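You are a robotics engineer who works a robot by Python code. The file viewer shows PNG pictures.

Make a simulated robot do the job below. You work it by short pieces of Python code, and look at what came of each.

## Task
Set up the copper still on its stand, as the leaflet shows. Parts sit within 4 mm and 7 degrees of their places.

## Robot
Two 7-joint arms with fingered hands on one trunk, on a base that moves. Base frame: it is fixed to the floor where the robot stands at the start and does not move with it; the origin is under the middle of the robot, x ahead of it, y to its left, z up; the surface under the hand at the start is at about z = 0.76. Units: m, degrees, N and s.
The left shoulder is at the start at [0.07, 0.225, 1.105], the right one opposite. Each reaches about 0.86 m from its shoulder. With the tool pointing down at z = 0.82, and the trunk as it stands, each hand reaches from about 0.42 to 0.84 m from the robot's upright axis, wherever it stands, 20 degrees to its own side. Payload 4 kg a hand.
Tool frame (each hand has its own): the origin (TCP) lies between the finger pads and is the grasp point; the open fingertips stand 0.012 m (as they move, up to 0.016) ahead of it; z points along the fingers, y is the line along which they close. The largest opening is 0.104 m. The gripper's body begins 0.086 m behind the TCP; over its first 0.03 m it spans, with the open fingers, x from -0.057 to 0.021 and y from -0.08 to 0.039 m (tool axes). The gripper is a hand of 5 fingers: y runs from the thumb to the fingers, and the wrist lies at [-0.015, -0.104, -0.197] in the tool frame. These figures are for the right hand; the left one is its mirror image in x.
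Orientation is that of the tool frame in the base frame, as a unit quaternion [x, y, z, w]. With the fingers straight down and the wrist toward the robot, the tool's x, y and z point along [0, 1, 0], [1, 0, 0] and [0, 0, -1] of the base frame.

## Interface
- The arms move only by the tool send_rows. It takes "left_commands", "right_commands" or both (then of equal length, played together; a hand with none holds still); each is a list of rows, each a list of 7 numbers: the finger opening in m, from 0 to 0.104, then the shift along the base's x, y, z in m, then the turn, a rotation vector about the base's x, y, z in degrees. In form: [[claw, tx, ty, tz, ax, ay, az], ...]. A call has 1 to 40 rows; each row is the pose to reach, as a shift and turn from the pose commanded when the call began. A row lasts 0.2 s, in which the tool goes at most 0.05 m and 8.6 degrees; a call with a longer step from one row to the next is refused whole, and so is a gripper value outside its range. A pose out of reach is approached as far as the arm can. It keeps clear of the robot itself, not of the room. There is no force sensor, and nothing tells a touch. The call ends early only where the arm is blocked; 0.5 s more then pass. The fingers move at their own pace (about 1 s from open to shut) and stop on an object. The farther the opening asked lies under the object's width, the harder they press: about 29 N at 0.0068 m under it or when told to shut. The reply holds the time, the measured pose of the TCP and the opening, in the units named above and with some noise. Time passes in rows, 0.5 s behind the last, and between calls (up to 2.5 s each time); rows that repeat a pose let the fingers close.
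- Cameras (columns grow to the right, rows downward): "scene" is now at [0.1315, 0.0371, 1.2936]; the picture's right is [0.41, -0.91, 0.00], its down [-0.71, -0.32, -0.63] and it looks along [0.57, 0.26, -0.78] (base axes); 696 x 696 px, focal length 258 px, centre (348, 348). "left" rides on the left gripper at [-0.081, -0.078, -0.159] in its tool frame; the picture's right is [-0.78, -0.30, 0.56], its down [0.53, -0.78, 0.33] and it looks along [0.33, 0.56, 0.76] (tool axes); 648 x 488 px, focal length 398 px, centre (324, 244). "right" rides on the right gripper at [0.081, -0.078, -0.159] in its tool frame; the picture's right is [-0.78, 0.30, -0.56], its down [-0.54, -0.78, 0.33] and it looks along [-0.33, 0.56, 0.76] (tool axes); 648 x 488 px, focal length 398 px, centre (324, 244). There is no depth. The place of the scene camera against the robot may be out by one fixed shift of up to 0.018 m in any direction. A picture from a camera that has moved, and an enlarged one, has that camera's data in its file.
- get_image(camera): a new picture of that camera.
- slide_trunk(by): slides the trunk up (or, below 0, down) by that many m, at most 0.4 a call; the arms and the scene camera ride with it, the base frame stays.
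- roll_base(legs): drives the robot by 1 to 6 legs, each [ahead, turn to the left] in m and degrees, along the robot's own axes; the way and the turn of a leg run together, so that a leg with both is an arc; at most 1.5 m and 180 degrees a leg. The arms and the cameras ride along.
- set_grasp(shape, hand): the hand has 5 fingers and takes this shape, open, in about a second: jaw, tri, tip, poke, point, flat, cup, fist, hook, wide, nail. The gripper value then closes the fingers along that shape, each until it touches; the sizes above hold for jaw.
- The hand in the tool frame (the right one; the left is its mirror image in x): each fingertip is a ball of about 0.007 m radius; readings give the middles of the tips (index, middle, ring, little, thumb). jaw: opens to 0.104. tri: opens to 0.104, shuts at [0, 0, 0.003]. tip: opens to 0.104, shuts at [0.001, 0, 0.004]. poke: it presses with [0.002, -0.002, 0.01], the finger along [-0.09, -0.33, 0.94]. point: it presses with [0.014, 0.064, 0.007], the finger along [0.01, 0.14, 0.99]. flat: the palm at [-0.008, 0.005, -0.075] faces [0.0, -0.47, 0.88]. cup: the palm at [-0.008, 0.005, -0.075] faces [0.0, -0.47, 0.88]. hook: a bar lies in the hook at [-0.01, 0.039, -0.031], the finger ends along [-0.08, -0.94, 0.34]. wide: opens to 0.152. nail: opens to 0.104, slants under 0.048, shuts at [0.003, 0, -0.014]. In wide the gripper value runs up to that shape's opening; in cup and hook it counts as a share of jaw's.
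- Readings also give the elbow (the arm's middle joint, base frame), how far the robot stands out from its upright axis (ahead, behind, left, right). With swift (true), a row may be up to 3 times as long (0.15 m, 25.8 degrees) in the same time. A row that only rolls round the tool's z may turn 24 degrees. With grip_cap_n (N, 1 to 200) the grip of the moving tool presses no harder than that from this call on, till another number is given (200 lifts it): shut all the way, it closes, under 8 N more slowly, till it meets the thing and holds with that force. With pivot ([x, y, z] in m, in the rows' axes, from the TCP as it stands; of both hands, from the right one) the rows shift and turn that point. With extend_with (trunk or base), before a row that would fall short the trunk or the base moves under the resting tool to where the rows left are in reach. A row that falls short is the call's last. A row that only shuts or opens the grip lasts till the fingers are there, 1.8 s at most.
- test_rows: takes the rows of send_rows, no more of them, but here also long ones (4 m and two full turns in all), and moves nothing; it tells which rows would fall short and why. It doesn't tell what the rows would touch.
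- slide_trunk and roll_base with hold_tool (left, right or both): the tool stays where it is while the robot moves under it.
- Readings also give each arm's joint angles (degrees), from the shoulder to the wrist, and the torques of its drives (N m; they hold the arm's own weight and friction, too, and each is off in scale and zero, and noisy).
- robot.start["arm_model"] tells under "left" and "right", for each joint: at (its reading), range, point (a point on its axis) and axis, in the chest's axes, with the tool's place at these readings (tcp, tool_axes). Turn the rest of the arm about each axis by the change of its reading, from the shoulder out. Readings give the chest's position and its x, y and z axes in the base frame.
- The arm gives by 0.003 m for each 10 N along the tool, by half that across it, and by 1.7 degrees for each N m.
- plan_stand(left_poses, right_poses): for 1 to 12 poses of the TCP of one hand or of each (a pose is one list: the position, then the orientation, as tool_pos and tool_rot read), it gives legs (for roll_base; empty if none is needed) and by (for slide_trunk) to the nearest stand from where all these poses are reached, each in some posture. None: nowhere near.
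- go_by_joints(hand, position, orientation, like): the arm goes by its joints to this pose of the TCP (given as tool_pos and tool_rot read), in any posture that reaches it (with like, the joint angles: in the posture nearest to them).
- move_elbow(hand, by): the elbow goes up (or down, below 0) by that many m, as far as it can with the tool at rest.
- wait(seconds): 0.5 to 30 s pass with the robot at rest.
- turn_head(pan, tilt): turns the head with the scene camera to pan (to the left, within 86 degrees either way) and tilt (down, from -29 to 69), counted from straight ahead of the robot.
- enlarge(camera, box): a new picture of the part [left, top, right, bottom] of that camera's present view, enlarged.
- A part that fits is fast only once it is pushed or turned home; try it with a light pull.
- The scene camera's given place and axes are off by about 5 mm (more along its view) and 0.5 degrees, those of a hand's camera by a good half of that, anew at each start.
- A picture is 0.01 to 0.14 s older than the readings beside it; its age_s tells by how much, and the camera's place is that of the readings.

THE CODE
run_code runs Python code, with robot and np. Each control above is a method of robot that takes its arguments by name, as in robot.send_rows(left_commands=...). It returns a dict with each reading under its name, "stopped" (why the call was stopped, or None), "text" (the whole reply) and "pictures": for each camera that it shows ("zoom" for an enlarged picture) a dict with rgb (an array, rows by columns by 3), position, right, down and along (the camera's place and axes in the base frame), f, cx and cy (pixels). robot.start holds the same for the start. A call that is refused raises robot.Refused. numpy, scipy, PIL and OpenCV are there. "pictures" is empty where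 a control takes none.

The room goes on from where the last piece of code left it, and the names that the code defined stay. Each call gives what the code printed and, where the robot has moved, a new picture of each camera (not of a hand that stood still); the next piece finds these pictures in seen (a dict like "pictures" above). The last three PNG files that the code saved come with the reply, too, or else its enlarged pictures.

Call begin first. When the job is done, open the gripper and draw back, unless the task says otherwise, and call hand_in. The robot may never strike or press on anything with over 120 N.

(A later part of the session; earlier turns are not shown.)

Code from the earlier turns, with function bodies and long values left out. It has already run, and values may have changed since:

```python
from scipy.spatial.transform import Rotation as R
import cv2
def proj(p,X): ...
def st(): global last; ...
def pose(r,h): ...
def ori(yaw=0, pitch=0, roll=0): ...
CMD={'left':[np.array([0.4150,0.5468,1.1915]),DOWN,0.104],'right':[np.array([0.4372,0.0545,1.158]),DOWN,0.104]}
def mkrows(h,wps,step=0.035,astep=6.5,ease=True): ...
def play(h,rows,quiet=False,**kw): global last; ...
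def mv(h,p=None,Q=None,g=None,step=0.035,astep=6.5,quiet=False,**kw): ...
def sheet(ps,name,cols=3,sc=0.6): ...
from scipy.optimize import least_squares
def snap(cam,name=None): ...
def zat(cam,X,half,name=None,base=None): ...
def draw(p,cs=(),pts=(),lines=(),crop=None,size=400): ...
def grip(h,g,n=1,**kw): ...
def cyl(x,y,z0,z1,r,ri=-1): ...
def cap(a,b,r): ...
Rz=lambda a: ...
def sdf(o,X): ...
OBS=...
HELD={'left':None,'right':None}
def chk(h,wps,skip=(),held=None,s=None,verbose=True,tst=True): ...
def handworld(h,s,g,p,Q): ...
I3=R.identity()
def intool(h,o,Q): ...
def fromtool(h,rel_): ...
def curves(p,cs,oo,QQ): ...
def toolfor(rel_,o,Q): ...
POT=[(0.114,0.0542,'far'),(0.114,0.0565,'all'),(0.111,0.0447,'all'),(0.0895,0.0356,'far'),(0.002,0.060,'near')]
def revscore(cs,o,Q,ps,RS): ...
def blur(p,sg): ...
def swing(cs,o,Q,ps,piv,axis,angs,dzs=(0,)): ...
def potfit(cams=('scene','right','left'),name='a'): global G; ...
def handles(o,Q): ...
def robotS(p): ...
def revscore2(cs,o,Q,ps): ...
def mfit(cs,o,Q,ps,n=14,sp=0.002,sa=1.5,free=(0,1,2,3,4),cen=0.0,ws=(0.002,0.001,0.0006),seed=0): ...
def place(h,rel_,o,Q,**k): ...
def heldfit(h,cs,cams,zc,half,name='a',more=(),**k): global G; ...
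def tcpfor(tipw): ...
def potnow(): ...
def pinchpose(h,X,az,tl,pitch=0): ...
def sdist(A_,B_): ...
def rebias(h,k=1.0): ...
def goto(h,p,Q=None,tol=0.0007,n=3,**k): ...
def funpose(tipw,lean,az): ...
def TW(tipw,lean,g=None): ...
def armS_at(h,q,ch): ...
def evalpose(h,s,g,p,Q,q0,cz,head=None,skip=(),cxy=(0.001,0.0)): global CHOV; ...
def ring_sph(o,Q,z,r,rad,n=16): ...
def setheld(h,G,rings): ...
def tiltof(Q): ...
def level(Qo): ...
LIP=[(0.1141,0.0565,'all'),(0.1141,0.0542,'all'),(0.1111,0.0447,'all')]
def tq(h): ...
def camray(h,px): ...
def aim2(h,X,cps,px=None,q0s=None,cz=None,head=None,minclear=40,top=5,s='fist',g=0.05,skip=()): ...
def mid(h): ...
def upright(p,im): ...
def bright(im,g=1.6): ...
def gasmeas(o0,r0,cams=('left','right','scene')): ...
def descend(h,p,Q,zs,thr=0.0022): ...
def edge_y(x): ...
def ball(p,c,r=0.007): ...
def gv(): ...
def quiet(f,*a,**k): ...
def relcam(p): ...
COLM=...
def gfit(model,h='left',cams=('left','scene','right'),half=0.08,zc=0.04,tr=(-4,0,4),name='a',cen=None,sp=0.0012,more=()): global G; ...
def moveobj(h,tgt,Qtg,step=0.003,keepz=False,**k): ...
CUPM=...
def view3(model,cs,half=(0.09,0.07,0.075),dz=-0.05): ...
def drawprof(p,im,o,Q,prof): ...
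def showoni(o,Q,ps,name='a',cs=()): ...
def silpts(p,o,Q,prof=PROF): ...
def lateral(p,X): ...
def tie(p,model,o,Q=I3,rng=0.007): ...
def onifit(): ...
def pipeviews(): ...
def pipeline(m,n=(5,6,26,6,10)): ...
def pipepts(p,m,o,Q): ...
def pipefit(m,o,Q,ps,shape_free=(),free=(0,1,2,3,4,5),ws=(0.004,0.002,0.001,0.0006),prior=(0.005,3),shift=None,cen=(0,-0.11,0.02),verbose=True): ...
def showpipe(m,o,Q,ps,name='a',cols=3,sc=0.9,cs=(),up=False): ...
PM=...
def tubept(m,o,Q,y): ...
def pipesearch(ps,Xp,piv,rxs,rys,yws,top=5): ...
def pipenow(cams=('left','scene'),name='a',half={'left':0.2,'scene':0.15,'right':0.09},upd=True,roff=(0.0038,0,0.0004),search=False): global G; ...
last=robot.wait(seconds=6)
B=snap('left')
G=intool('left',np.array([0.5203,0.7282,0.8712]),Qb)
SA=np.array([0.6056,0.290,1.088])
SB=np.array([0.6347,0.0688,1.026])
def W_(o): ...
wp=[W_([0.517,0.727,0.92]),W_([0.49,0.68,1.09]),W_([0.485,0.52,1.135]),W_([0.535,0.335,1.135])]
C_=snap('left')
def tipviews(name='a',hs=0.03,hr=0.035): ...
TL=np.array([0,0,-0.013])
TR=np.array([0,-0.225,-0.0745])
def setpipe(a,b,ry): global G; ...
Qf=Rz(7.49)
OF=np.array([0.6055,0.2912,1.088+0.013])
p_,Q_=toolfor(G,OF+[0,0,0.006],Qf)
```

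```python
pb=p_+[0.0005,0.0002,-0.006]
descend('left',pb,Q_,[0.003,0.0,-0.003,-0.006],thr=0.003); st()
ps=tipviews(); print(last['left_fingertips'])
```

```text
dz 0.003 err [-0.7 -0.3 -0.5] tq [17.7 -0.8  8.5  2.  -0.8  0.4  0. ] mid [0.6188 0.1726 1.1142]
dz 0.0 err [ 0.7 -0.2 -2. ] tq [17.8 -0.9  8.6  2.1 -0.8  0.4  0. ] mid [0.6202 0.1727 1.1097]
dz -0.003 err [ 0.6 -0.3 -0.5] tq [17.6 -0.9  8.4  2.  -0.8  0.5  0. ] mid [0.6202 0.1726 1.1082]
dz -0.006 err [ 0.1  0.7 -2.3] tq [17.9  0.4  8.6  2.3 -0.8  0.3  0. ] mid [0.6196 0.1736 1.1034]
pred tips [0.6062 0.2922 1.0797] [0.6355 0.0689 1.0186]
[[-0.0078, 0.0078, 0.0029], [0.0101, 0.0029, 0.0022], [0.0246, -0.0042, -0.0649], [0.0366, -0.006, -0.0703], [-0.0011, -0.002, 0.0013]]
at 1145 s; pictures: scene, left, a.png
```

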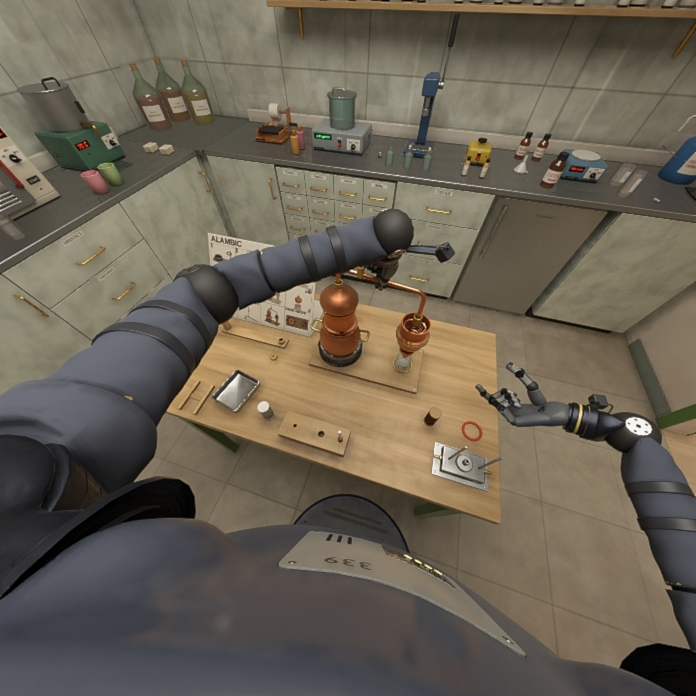

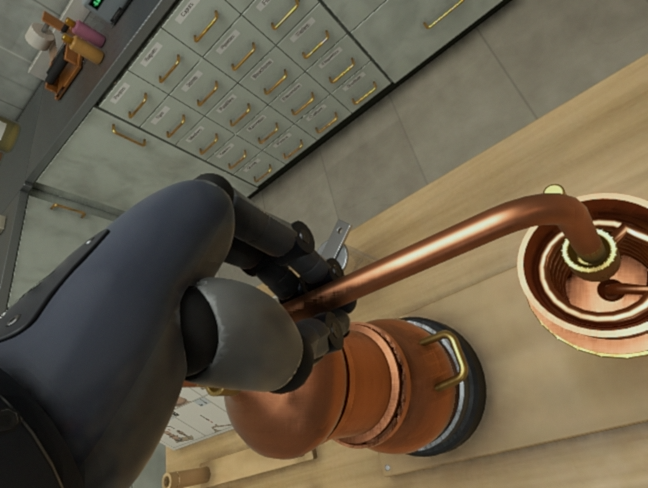

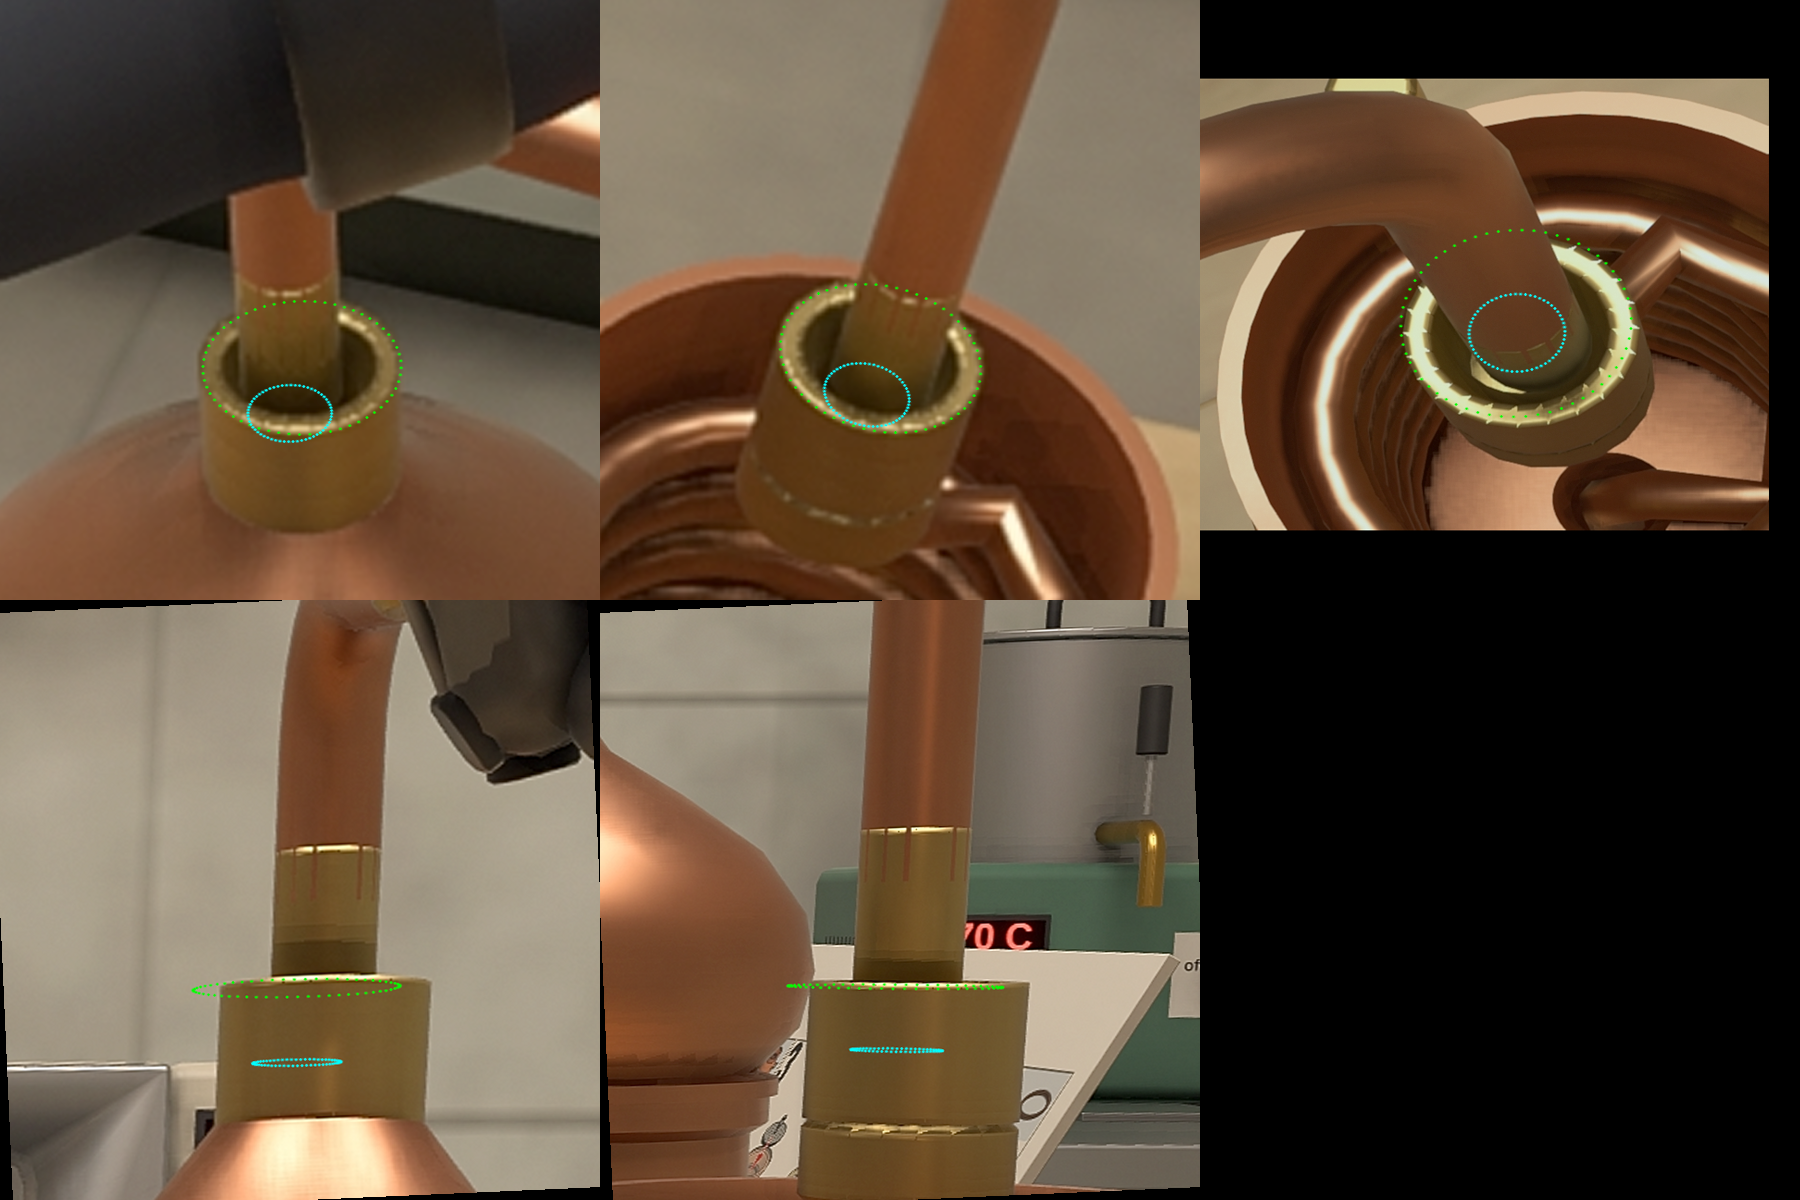

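```python
pb=pb+[0.0004,0,0]
descend('left',pb,Q_,[-0.009,-0.012,-0.0145,-0.017],thr=0.0008); st()
ps=tipviews(); print(last['left_fingertips'])
```

```text
dz -0.009 err [-0.5  0.9 -1.3] tq [17.6 -0.8  8.4  2.  -0.8  0.4  0. ] mid [0.6195 0.1738 1.1014]
dz -0.012 err [-0.4  0.9 -1.5] tq [17.7 -0.7  8.6  2.5 -0.8  0.4  0. ] mid [0.6196 0.1738 1.0982]
dz -0.0145 err [ 0.5  1.9 -0.9] tq [17.7 -0.8  8.6  2.2 -0.8  0.4  0. ] mid [0.6205 0.1748 1.0963]
dz -0.017 err [ 0.4  1.4 -0.5] tq [17.7 -0.9  7.9  2.  -0.6  0.2  0. ] mid [0.6204 0.1743 1.0942]
pred tips [0.6066 0.2928 1.0705] [0.6365 0.0697 1.0091]
[[-0.0078, 0.0078, 0.0029], [0.0101, 0.0029, 0.0022], [0.0246, -0.0042, -0.0649], [0.0366, -0.006, -0.0703], [-0.0011, -0.002, 0.0013]]
at 1148 s; pictures: scene, left, a.png
```

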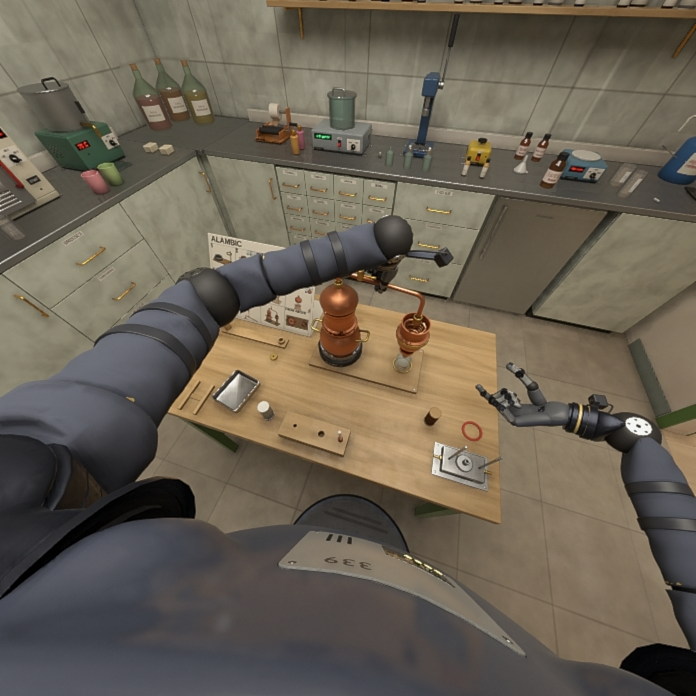

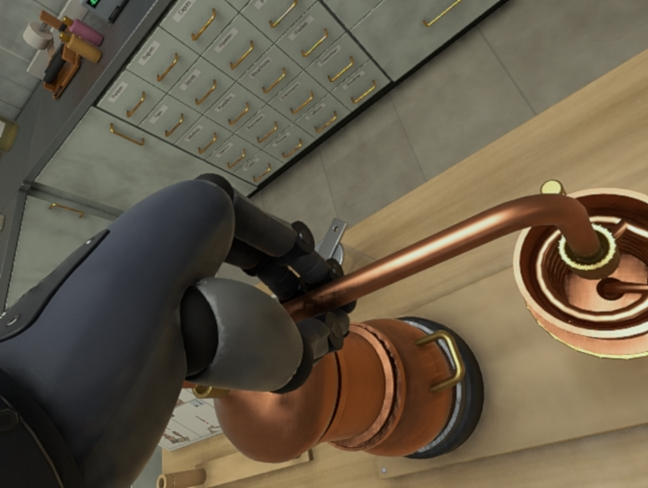

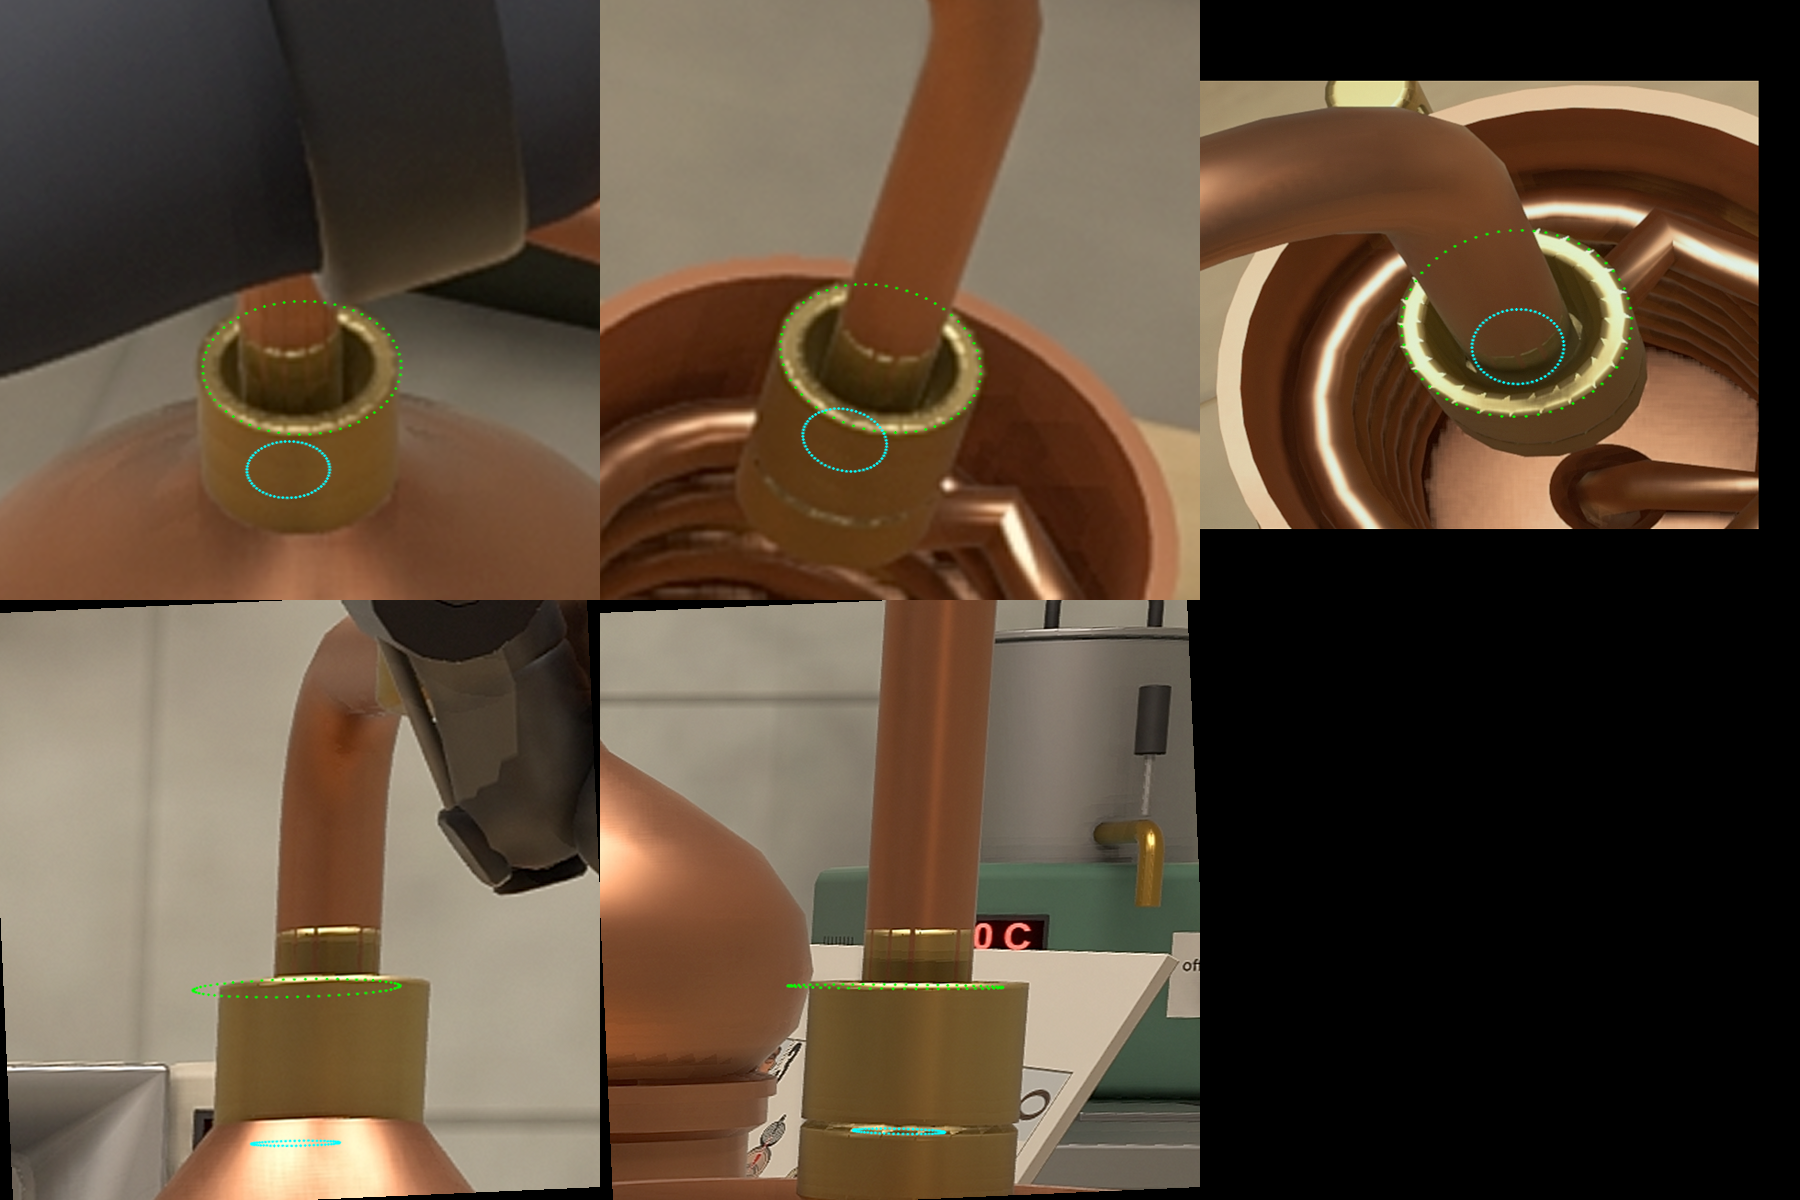

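```python
descend('left',pb+[0,-0.0005,0],Q_,[-0.0185],thr=0.0008); st()
def exposed(name):
    ps=[zat('right',SA+[0,0,0.008],0.035),zat('right',SB+[0,0,0.008],0.035)]
    return [upright(p,bright(draw(p,[],crop=(S_+[0.003,0,0.01],0.03),size=450),1.2)) for p,S_ in zip(ps,(SA,SB))]
i1=exposed('a')
grip('left',0.006,n=2,grip_cap_n=3); grip('left',0.012,n=2); grip('left',0.02,n=2); grip('left',0.034,n=2); st(); print(last['left_fingertips'])
i2=exposed('a'); sheet(i1+i2,'a',cols=4,sc=1)
```

```text
dz -0.0185 err [ 0.9 -0.2 -1. ] tq [16.4 -0.1  7.7  1.8 -0.6  0.1  0. ] mid [0.6215 0.173  1.0926]
[[-0.0089, 0.0236, 0.0046], [0.0089, 0.0233, 0.0037], [0.025, -0.008, -0.0556], [0.0362, -0.0084, -0.062], [-0.0006, -0.0257, 0.0027]]
at 1154 s; pictures: scene, left, a.png
```

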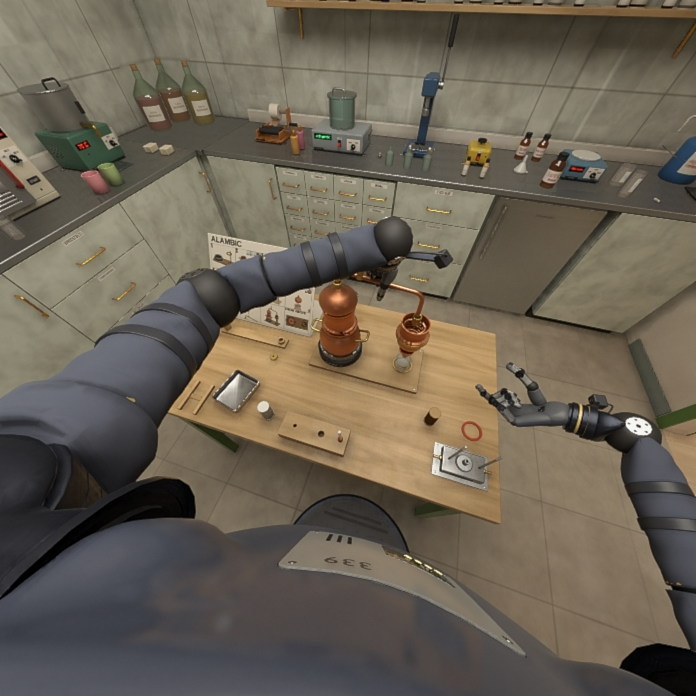

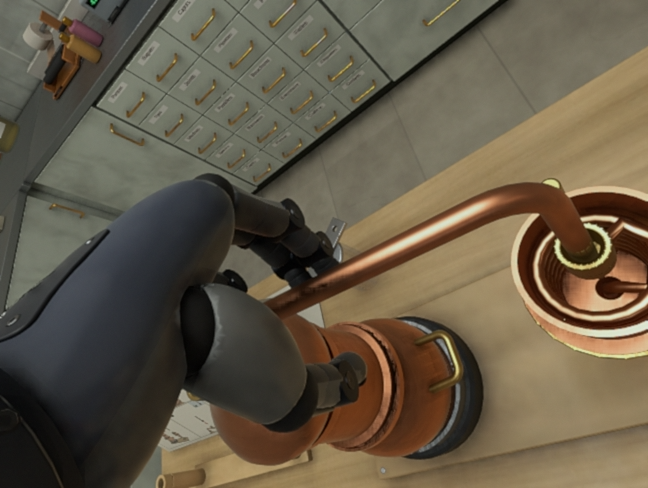

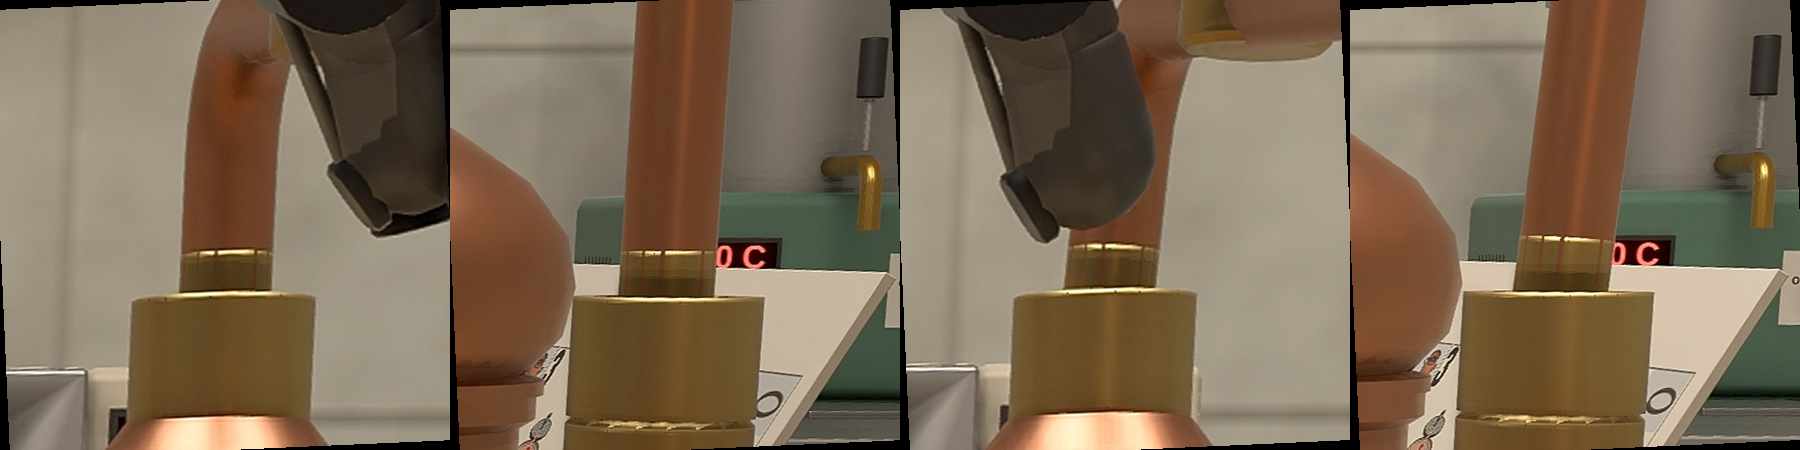

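```python
c=pose(last,'left')[0]+[0,0.02,0.02]
r1=zat('right',c,0.09); s1=zat('scene',c,0.09); r2=zat('right',[0.61,0.29,1.02],0.09)
sheet([bright(upright(r1,r1['rgb']),1.4),bright(s1['rgb'],1.4),upright(r2,r2['rgb'])],'a',cols=3,sc=1)
print(tq('left'))
o2,Q2,ps=pipenow(('left','scene','right'),name='b',roff=(0.003,0,0.0005),search=True)
```

```text
[16.98  2.45  7.93  1.41 -0.81 -0.25  0.03]
inl [136, 131, 129, 128] origin [0.6035 0.2891 1.084 ] euler [-0.16  3.97  8.43] grasp pt in tool [-0.0019  0.0054 -0.0168] change [-0.87  4.06  0.93]
at 1154 s; pictures: b.png
```

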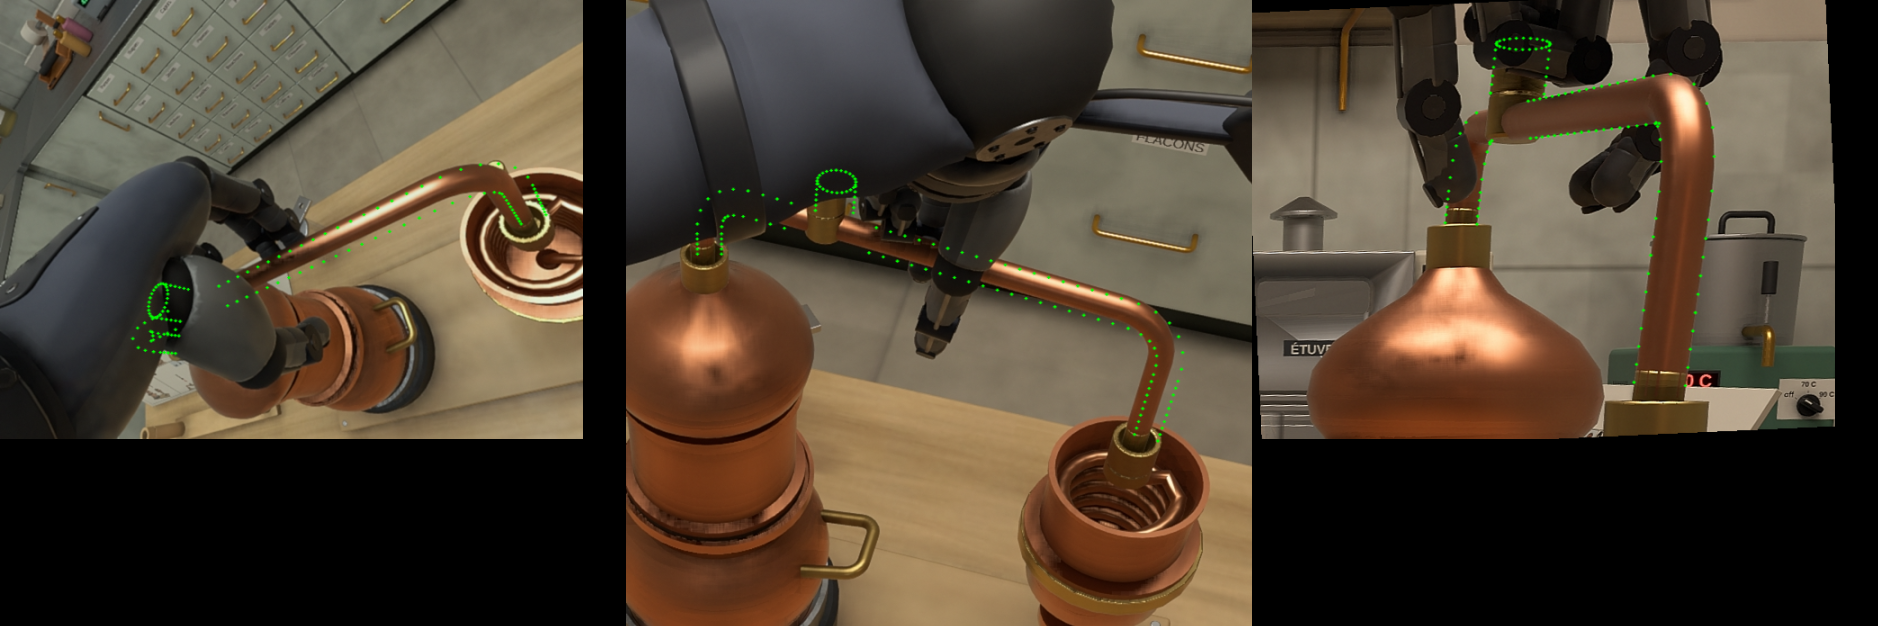

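```python
W0=o2+Q2.apply([0,-0.075,0.05])
r1=zat('right',W0,0.05); s1=zat('scene',W0,0.05); r2=zat('right',[0.61,0.29,0.99],0.09)
sheet([bright(upright(r1,r1['rgb']),1.6),bright(s1['rgb'],1.8),upright(r2,r2['rgb'])],'c',cols=3,sc=1)
S=handworld('left','tri',0.034,*pose(last,'left'))
Wt=o2+Q2.apply([0,PM['wy'],PM['wz']]); print(Wt, intool('left',Wt,Q2)[0])
print((sdf(cyl(Wt[0],Wt[1],Wt[2]-0.03,Wt[2],0.0087),S[:,:3])-S[:,3]).min())
```

```text
[0.6163 0.2304 1.1424] [ 0.0572  0.0134 -0.043 ]
-0.004838555441952157
at 1154 s; pictures: none, as the robot has not moved
```

```python
sheet([bright(upright(r1,r1['rgb']),1.6),bright(s1['rgb'],1.8),upright(r2,r2['rgb'])],'c',cols=3,sc=0.9)
```

```text
at 1154 s; pictures: c.png
```

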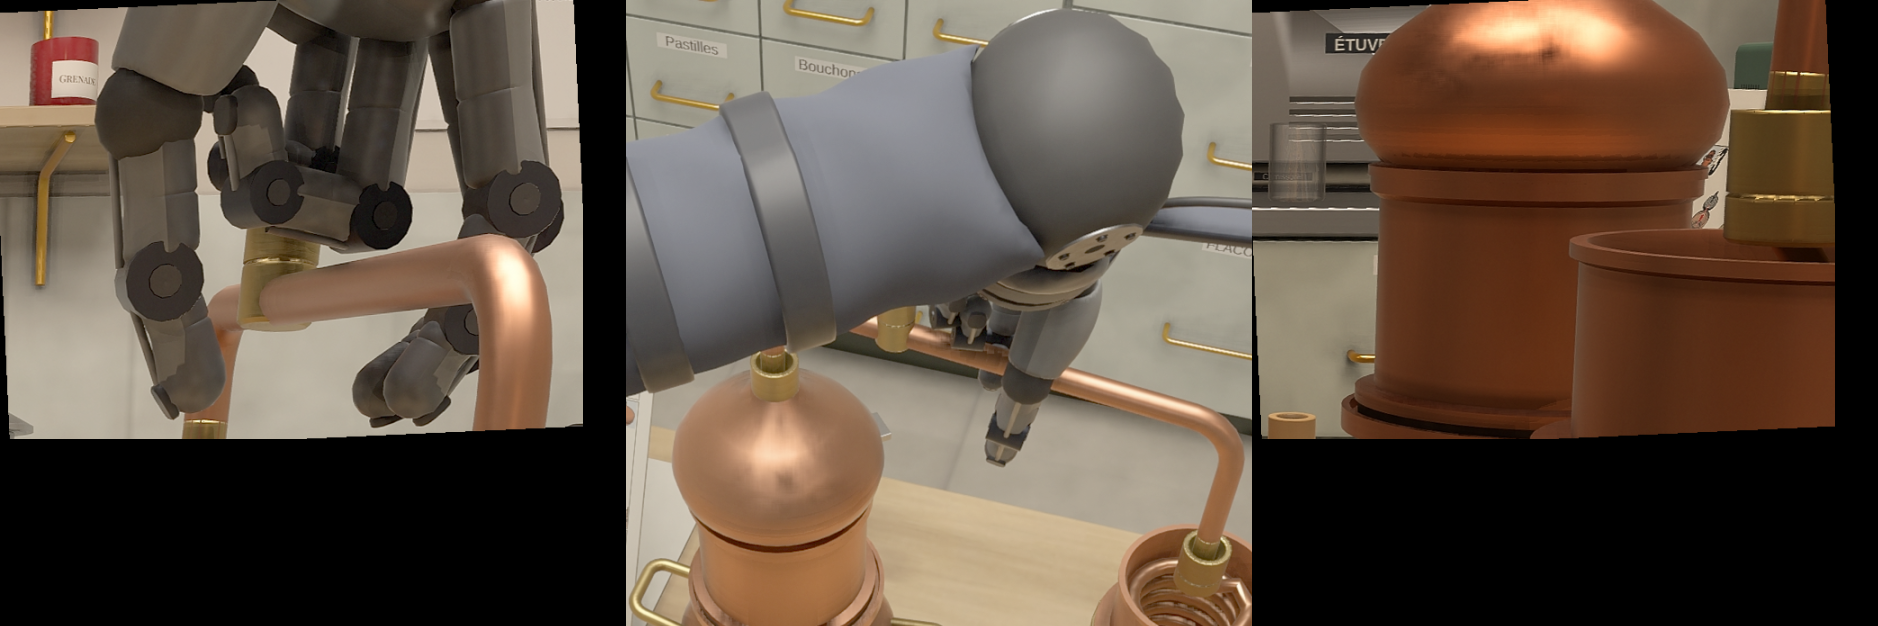

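```python
p1=CMD['left'][0].copy()
mv('left',p1+[0.002,-0.004,0.005],step=0.002); st(); print(tq('left'))
i1=exposed('a')
grip('left',0.055,n=3)
mv('left',p1+[0.004,-0.008,0.03],step=0.005,quiet=True)
mv('left',p1+[0.0,-0.02,0.085],step=0.012); st()
HELD['left']=None
i2=exposed('a'); sheet(i1+i2,'a',cols=4,sc=1)
```

```text
left pos [0.6184 0.1729 1.0974] err mm [ 0.3  1.1 -3.4] deg [-0.18 -0.03  0.04] gap 0.0357 q [69.1, 19.3, -70.6, 84.7, 34.5, -88.1, 61.8] trunk 1.3609 stop None
[17.36  0.34  8.09  2.18 -0.67  0.31  0.  ]
left pos [0.6155 0.1559 1.1796] err mm [-0.6  0.1 -1.2] deg [-0.18 -0.04  0.11] gap 0.0544 q [76.6, 16.9, -67.5, 85.6, 39.8, -96.2, 60.5] trunk 1.3606 stop None
at 1162 s; pictures: scene, left, a.png
```

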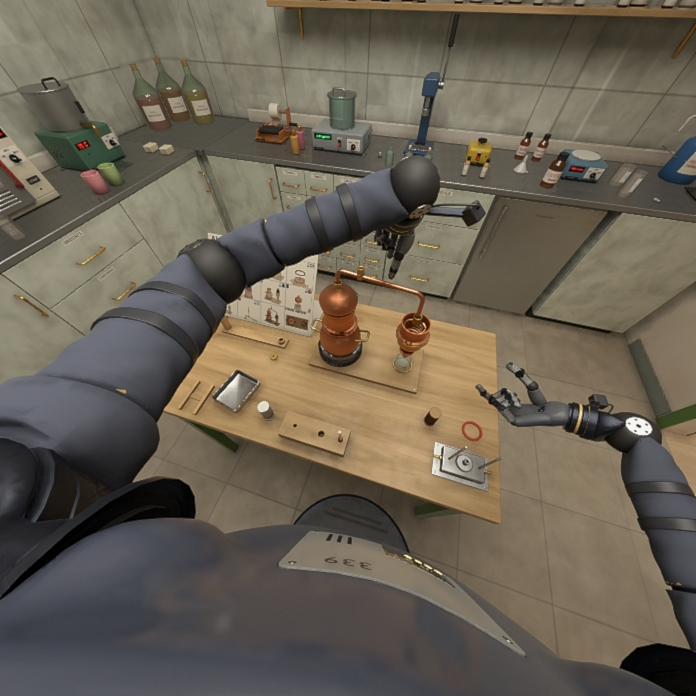

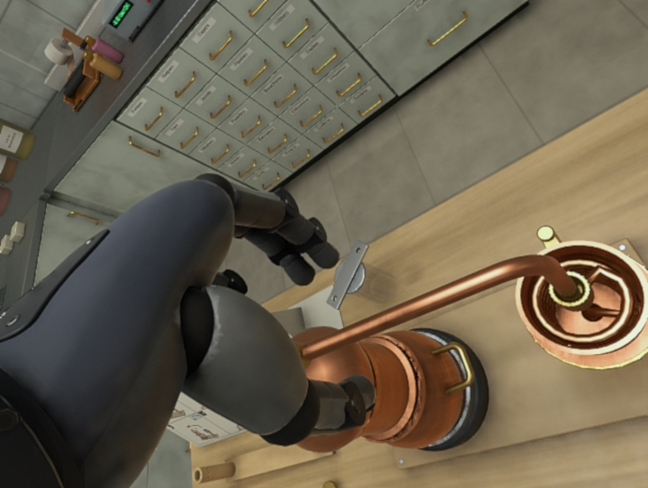

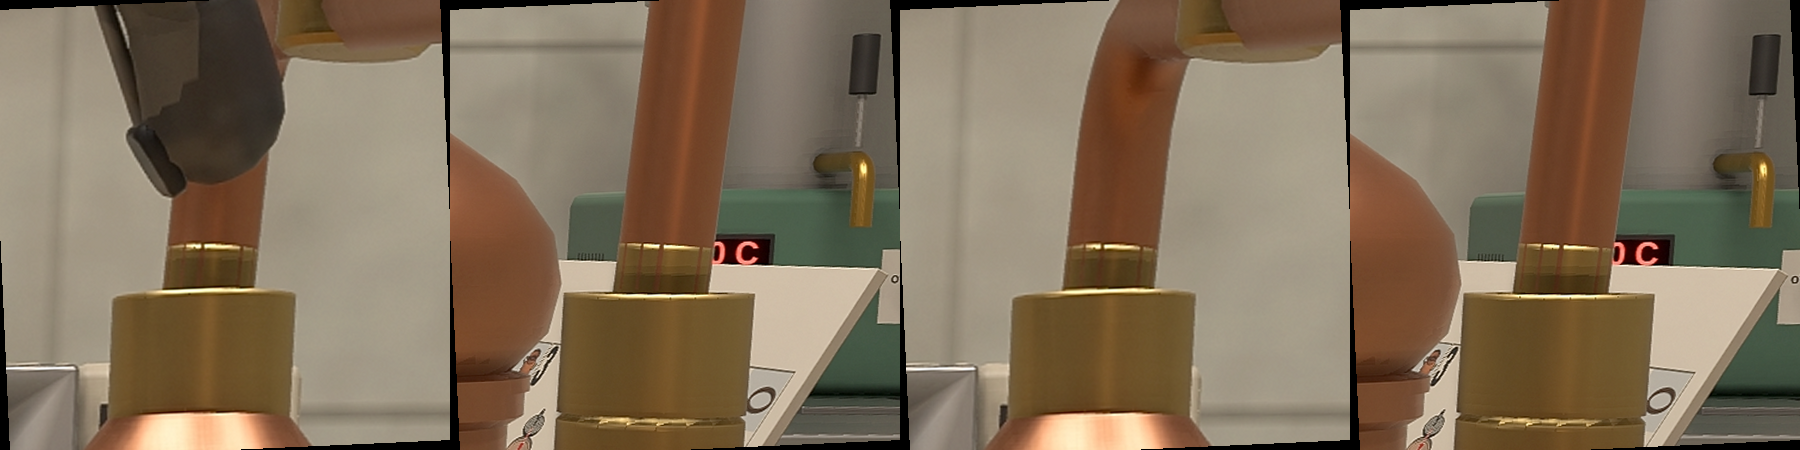

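```python
mm=dict(PM); c_,_t=pipeline(mm); Wp=np.array([0.6045,0.2905,1.0855])+(Rz(7.6)*R.from_euler('y',3,degrees=True)).apply(c_)
OBS['pipe']=[cap(a,b,0.006) for a,b in zip(Wp[:-1:3],Wp[3::3])]+[cyl(0.615,0.231,1.11,1.145,0.009)]
wp=[([0.55,0.18,1.20],ori(10,0,0),0.05),([0.44,0.40,1.12],ori(-20,5,0),0.05)]
chk('left',wp); play('left',mkrows('left',wp)); st()
print(LIP,COLM,POT)
s1=zat('scene',[0.6055,0.29,0.97],0.16); r1=zat('right',[0.6055,0.29,0.99],0.17); l1=zat('left',[0.6055,0.29,0.99],0.14)
sheet([s1['rgb'],upright(r1,r1['rgb']),upright(l1,l1['rgb'])],'a',cols=3,sc=0.9)
```

```text
[0.55 0.18 1.2 ] hand [(50, 'pipe'), (130, 'onion'), (168, 'coil')] arm [(215, 'pipe')] held [] ik 0.0 [ 73  29 -63 106  45 -97  63]
[0.44 0.4  1.12] hand [(51, 'pipe'), (88, 'onion'), (144, 'col')] arm [(252, 'pipe')] held [] ik 0.0 [ 50  81 -57 116  79 -45   5]
every row is in reach
left pos [0.4389 0.399  1.1196] err mm [-1.1 -1.  -0.4] deg [-0.3  -0.05  0.42] gap 0.0498 q [48.2, 81.2, -54.8, 115.7, 78.3, -44.9, 5.7] trunk 1.3621 stop None
[(0.1141, 0.0565, 'all'), (0.1141, 0.0542, 'all'), (0.1111, 0.0447, 'all')] [(0.0847, 0.05, 'all'), (0.0847, 0.045, 'all'), (0.019, 0.0525, 'near'), (0.0145, 0.0525, 'near'), ((0.022, 0.078), 0.0475, 'sil')] [(0.114, 0.0542, 'far'), (0.114, 0.0565, 'all'), (0.111, 0.0447, 'all'), (0.0895, 0.0356, 'far'), (0.002, 0.06, 'near')]
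at 1167 s; pictures: scene, left, a.png
```

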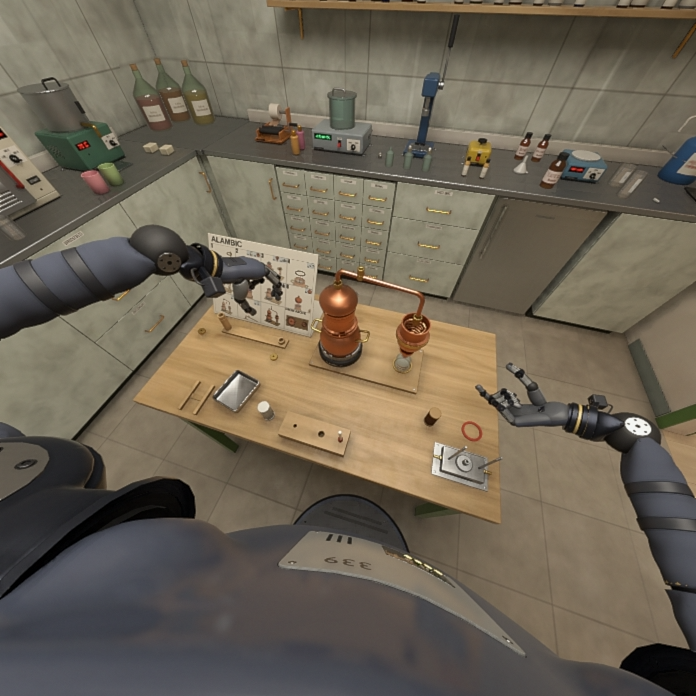

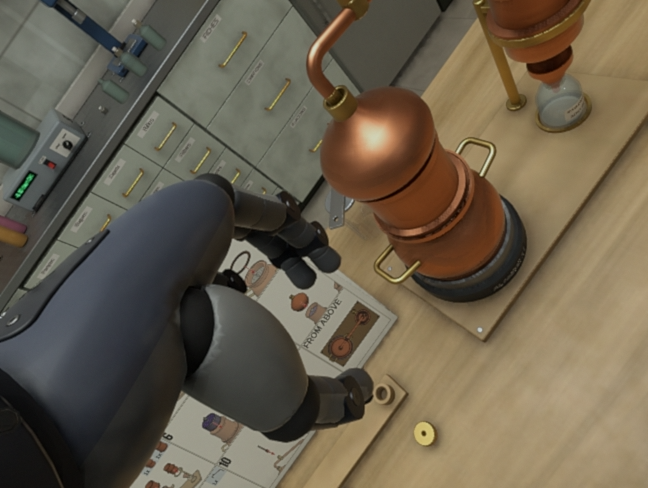

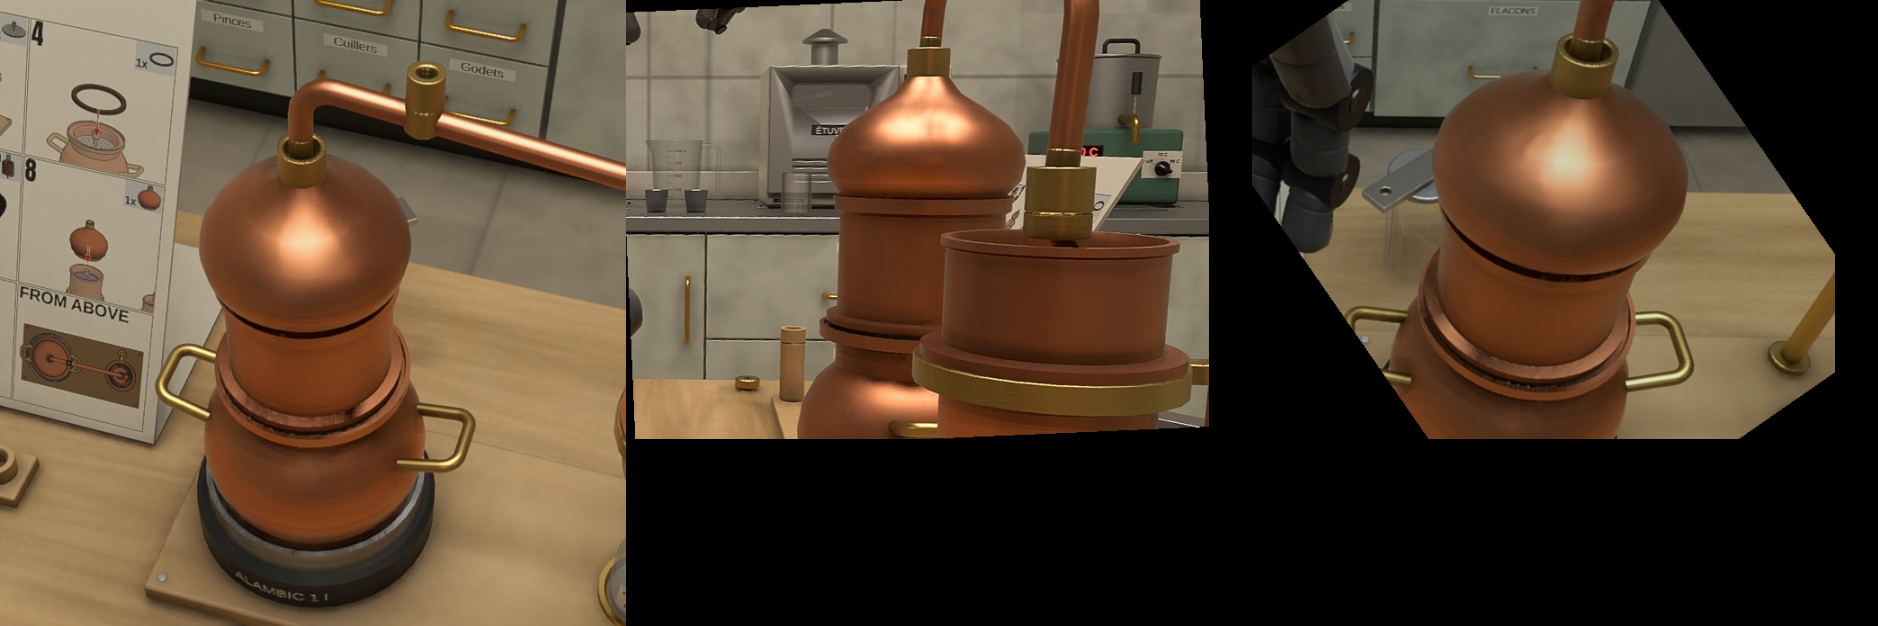

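```python
POTN=[(0.1141,0.0565,'near'),(0.1141,0.0542,'near'),(0.107,0.0565,'near')]
COLN=[(0.019,0.0525,'near'),(0.0145,0.0525,'near'),((0.024,0.07),0.0475,'sil'),(0.0797,0.05,'near')]
ONN=[(0,0.0117,'near'),(-0.017,0.0117,'near'),((-0.016,-0.001),0.0117,'sil'),(-0.084,0.0503,'near')]
SOCN=[(0,0.0117,'near'),(0,0.0092,'near'),((-0.024,-0.001),0.0117,'sil')]
def stack(name='a'):
    s1=zat('scene',[0.6055,0.29,1.0],0.11); r1=zat('right',[0.6055,0.29,1.0],0.135)
    s2=zat('scene',[0.6348,0.068,0.99],0.07); r2=zat('right',[0.6348,0.068,0.99],0.07)
    out={}
    for nm,md,o0,ps in (('pot',POTN,[0.6053,0.290,0.8139],(s1,r1)),('col',COLN,[0.6055,0.2905,0.9173],(s1,r1)),('onion',ONN,[0.6045,0.2905,1.0885],(s1,r1)),('cup',CUPM,[0.6348,0.068,0.909],(s2,r2)),('coil',SOCN,[0.634,0.0688,1.026],(s2,r2))):
        o0=np.array(o0); a,_=quiet(mfit,md,o0,I3,[ps[0]],10,0.0015,0.5,(0,1)); b,_=quiet(mfit,md,o0+[0.003,0,0],I3,[ps[1]],10,0.0015,0.5,(0,2))
        out[nm]=(md,a,b); print(nm,'scene',a.round(4),'right',b.round(4))
    ims=[]
    for p,k,nms in ((s1,1,('pot','col','onion')),(r1,2,('pot','col','onion')),(s2,1,('cup','coil')),(r2,2,('cup','coil'))):
        im=p['rgb'].copy()
        for nm in nms:
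            for Xo,ok,cl in curves(p,out[nm][0],out[nm][k],I3):
                if ok.sum():
                    for q in proj(p,Xo[ok]+out[nm][k]): cv2.circle(im,(int((q[0]-.5)*16),int((q[1]-.5)*16)),13,(0,255,0),-1,cv2.LINE_AA,4)
        ims.append(upright(p,im) if p['cam']=='right' else im)
    sheet(ims,name,cols=2,sc=1.2); return out
out=stack()
ps=[zat('scene',[0.62,0.18,1.08],0.14),zat('right',[0.62,0.18,1.08],0.11)]
ps[1]=dict(ps[1]); ps[1]['position']=ps[1]['position']-np.array([0.003,0,0.0005])
_,o2,Q2,n=pipefit(PM,np.array([0.6035,0.291,1.0855]),Rz(7.8)*R.from_euler('y',3.5,degrees=True),ps,ws=(0.002,0.001,0.0006),prior=(0.003,3))
showpipe(PM,o2,Q2,ps,'b',cols=2,sc=1.2,up=True)
```

```text
pot scene [0.6053 0.2901 0.8139] right [0.6075 0.29   0.8144]
col scene [0.6036 0.291  0.9173] right [0.6084 0.2905 0.9151]
onion scene [0.605  0.2922 1.0885] right [0.6078 0.2905 1.0882]
cup scene [0.6356 0.0681 0.909 ] right [0.6367 0.068  0.91  ]
coil scene [0.6346 0.0692 1.026 ] right [0.6373 0.0688 1.026 ]
pipe [0.6055 0.2932 1.0849] euler xyz [0.17 2.77 7.53] {} n 156 inl 122
at 1167 s; pictures: a.png, b.png
```

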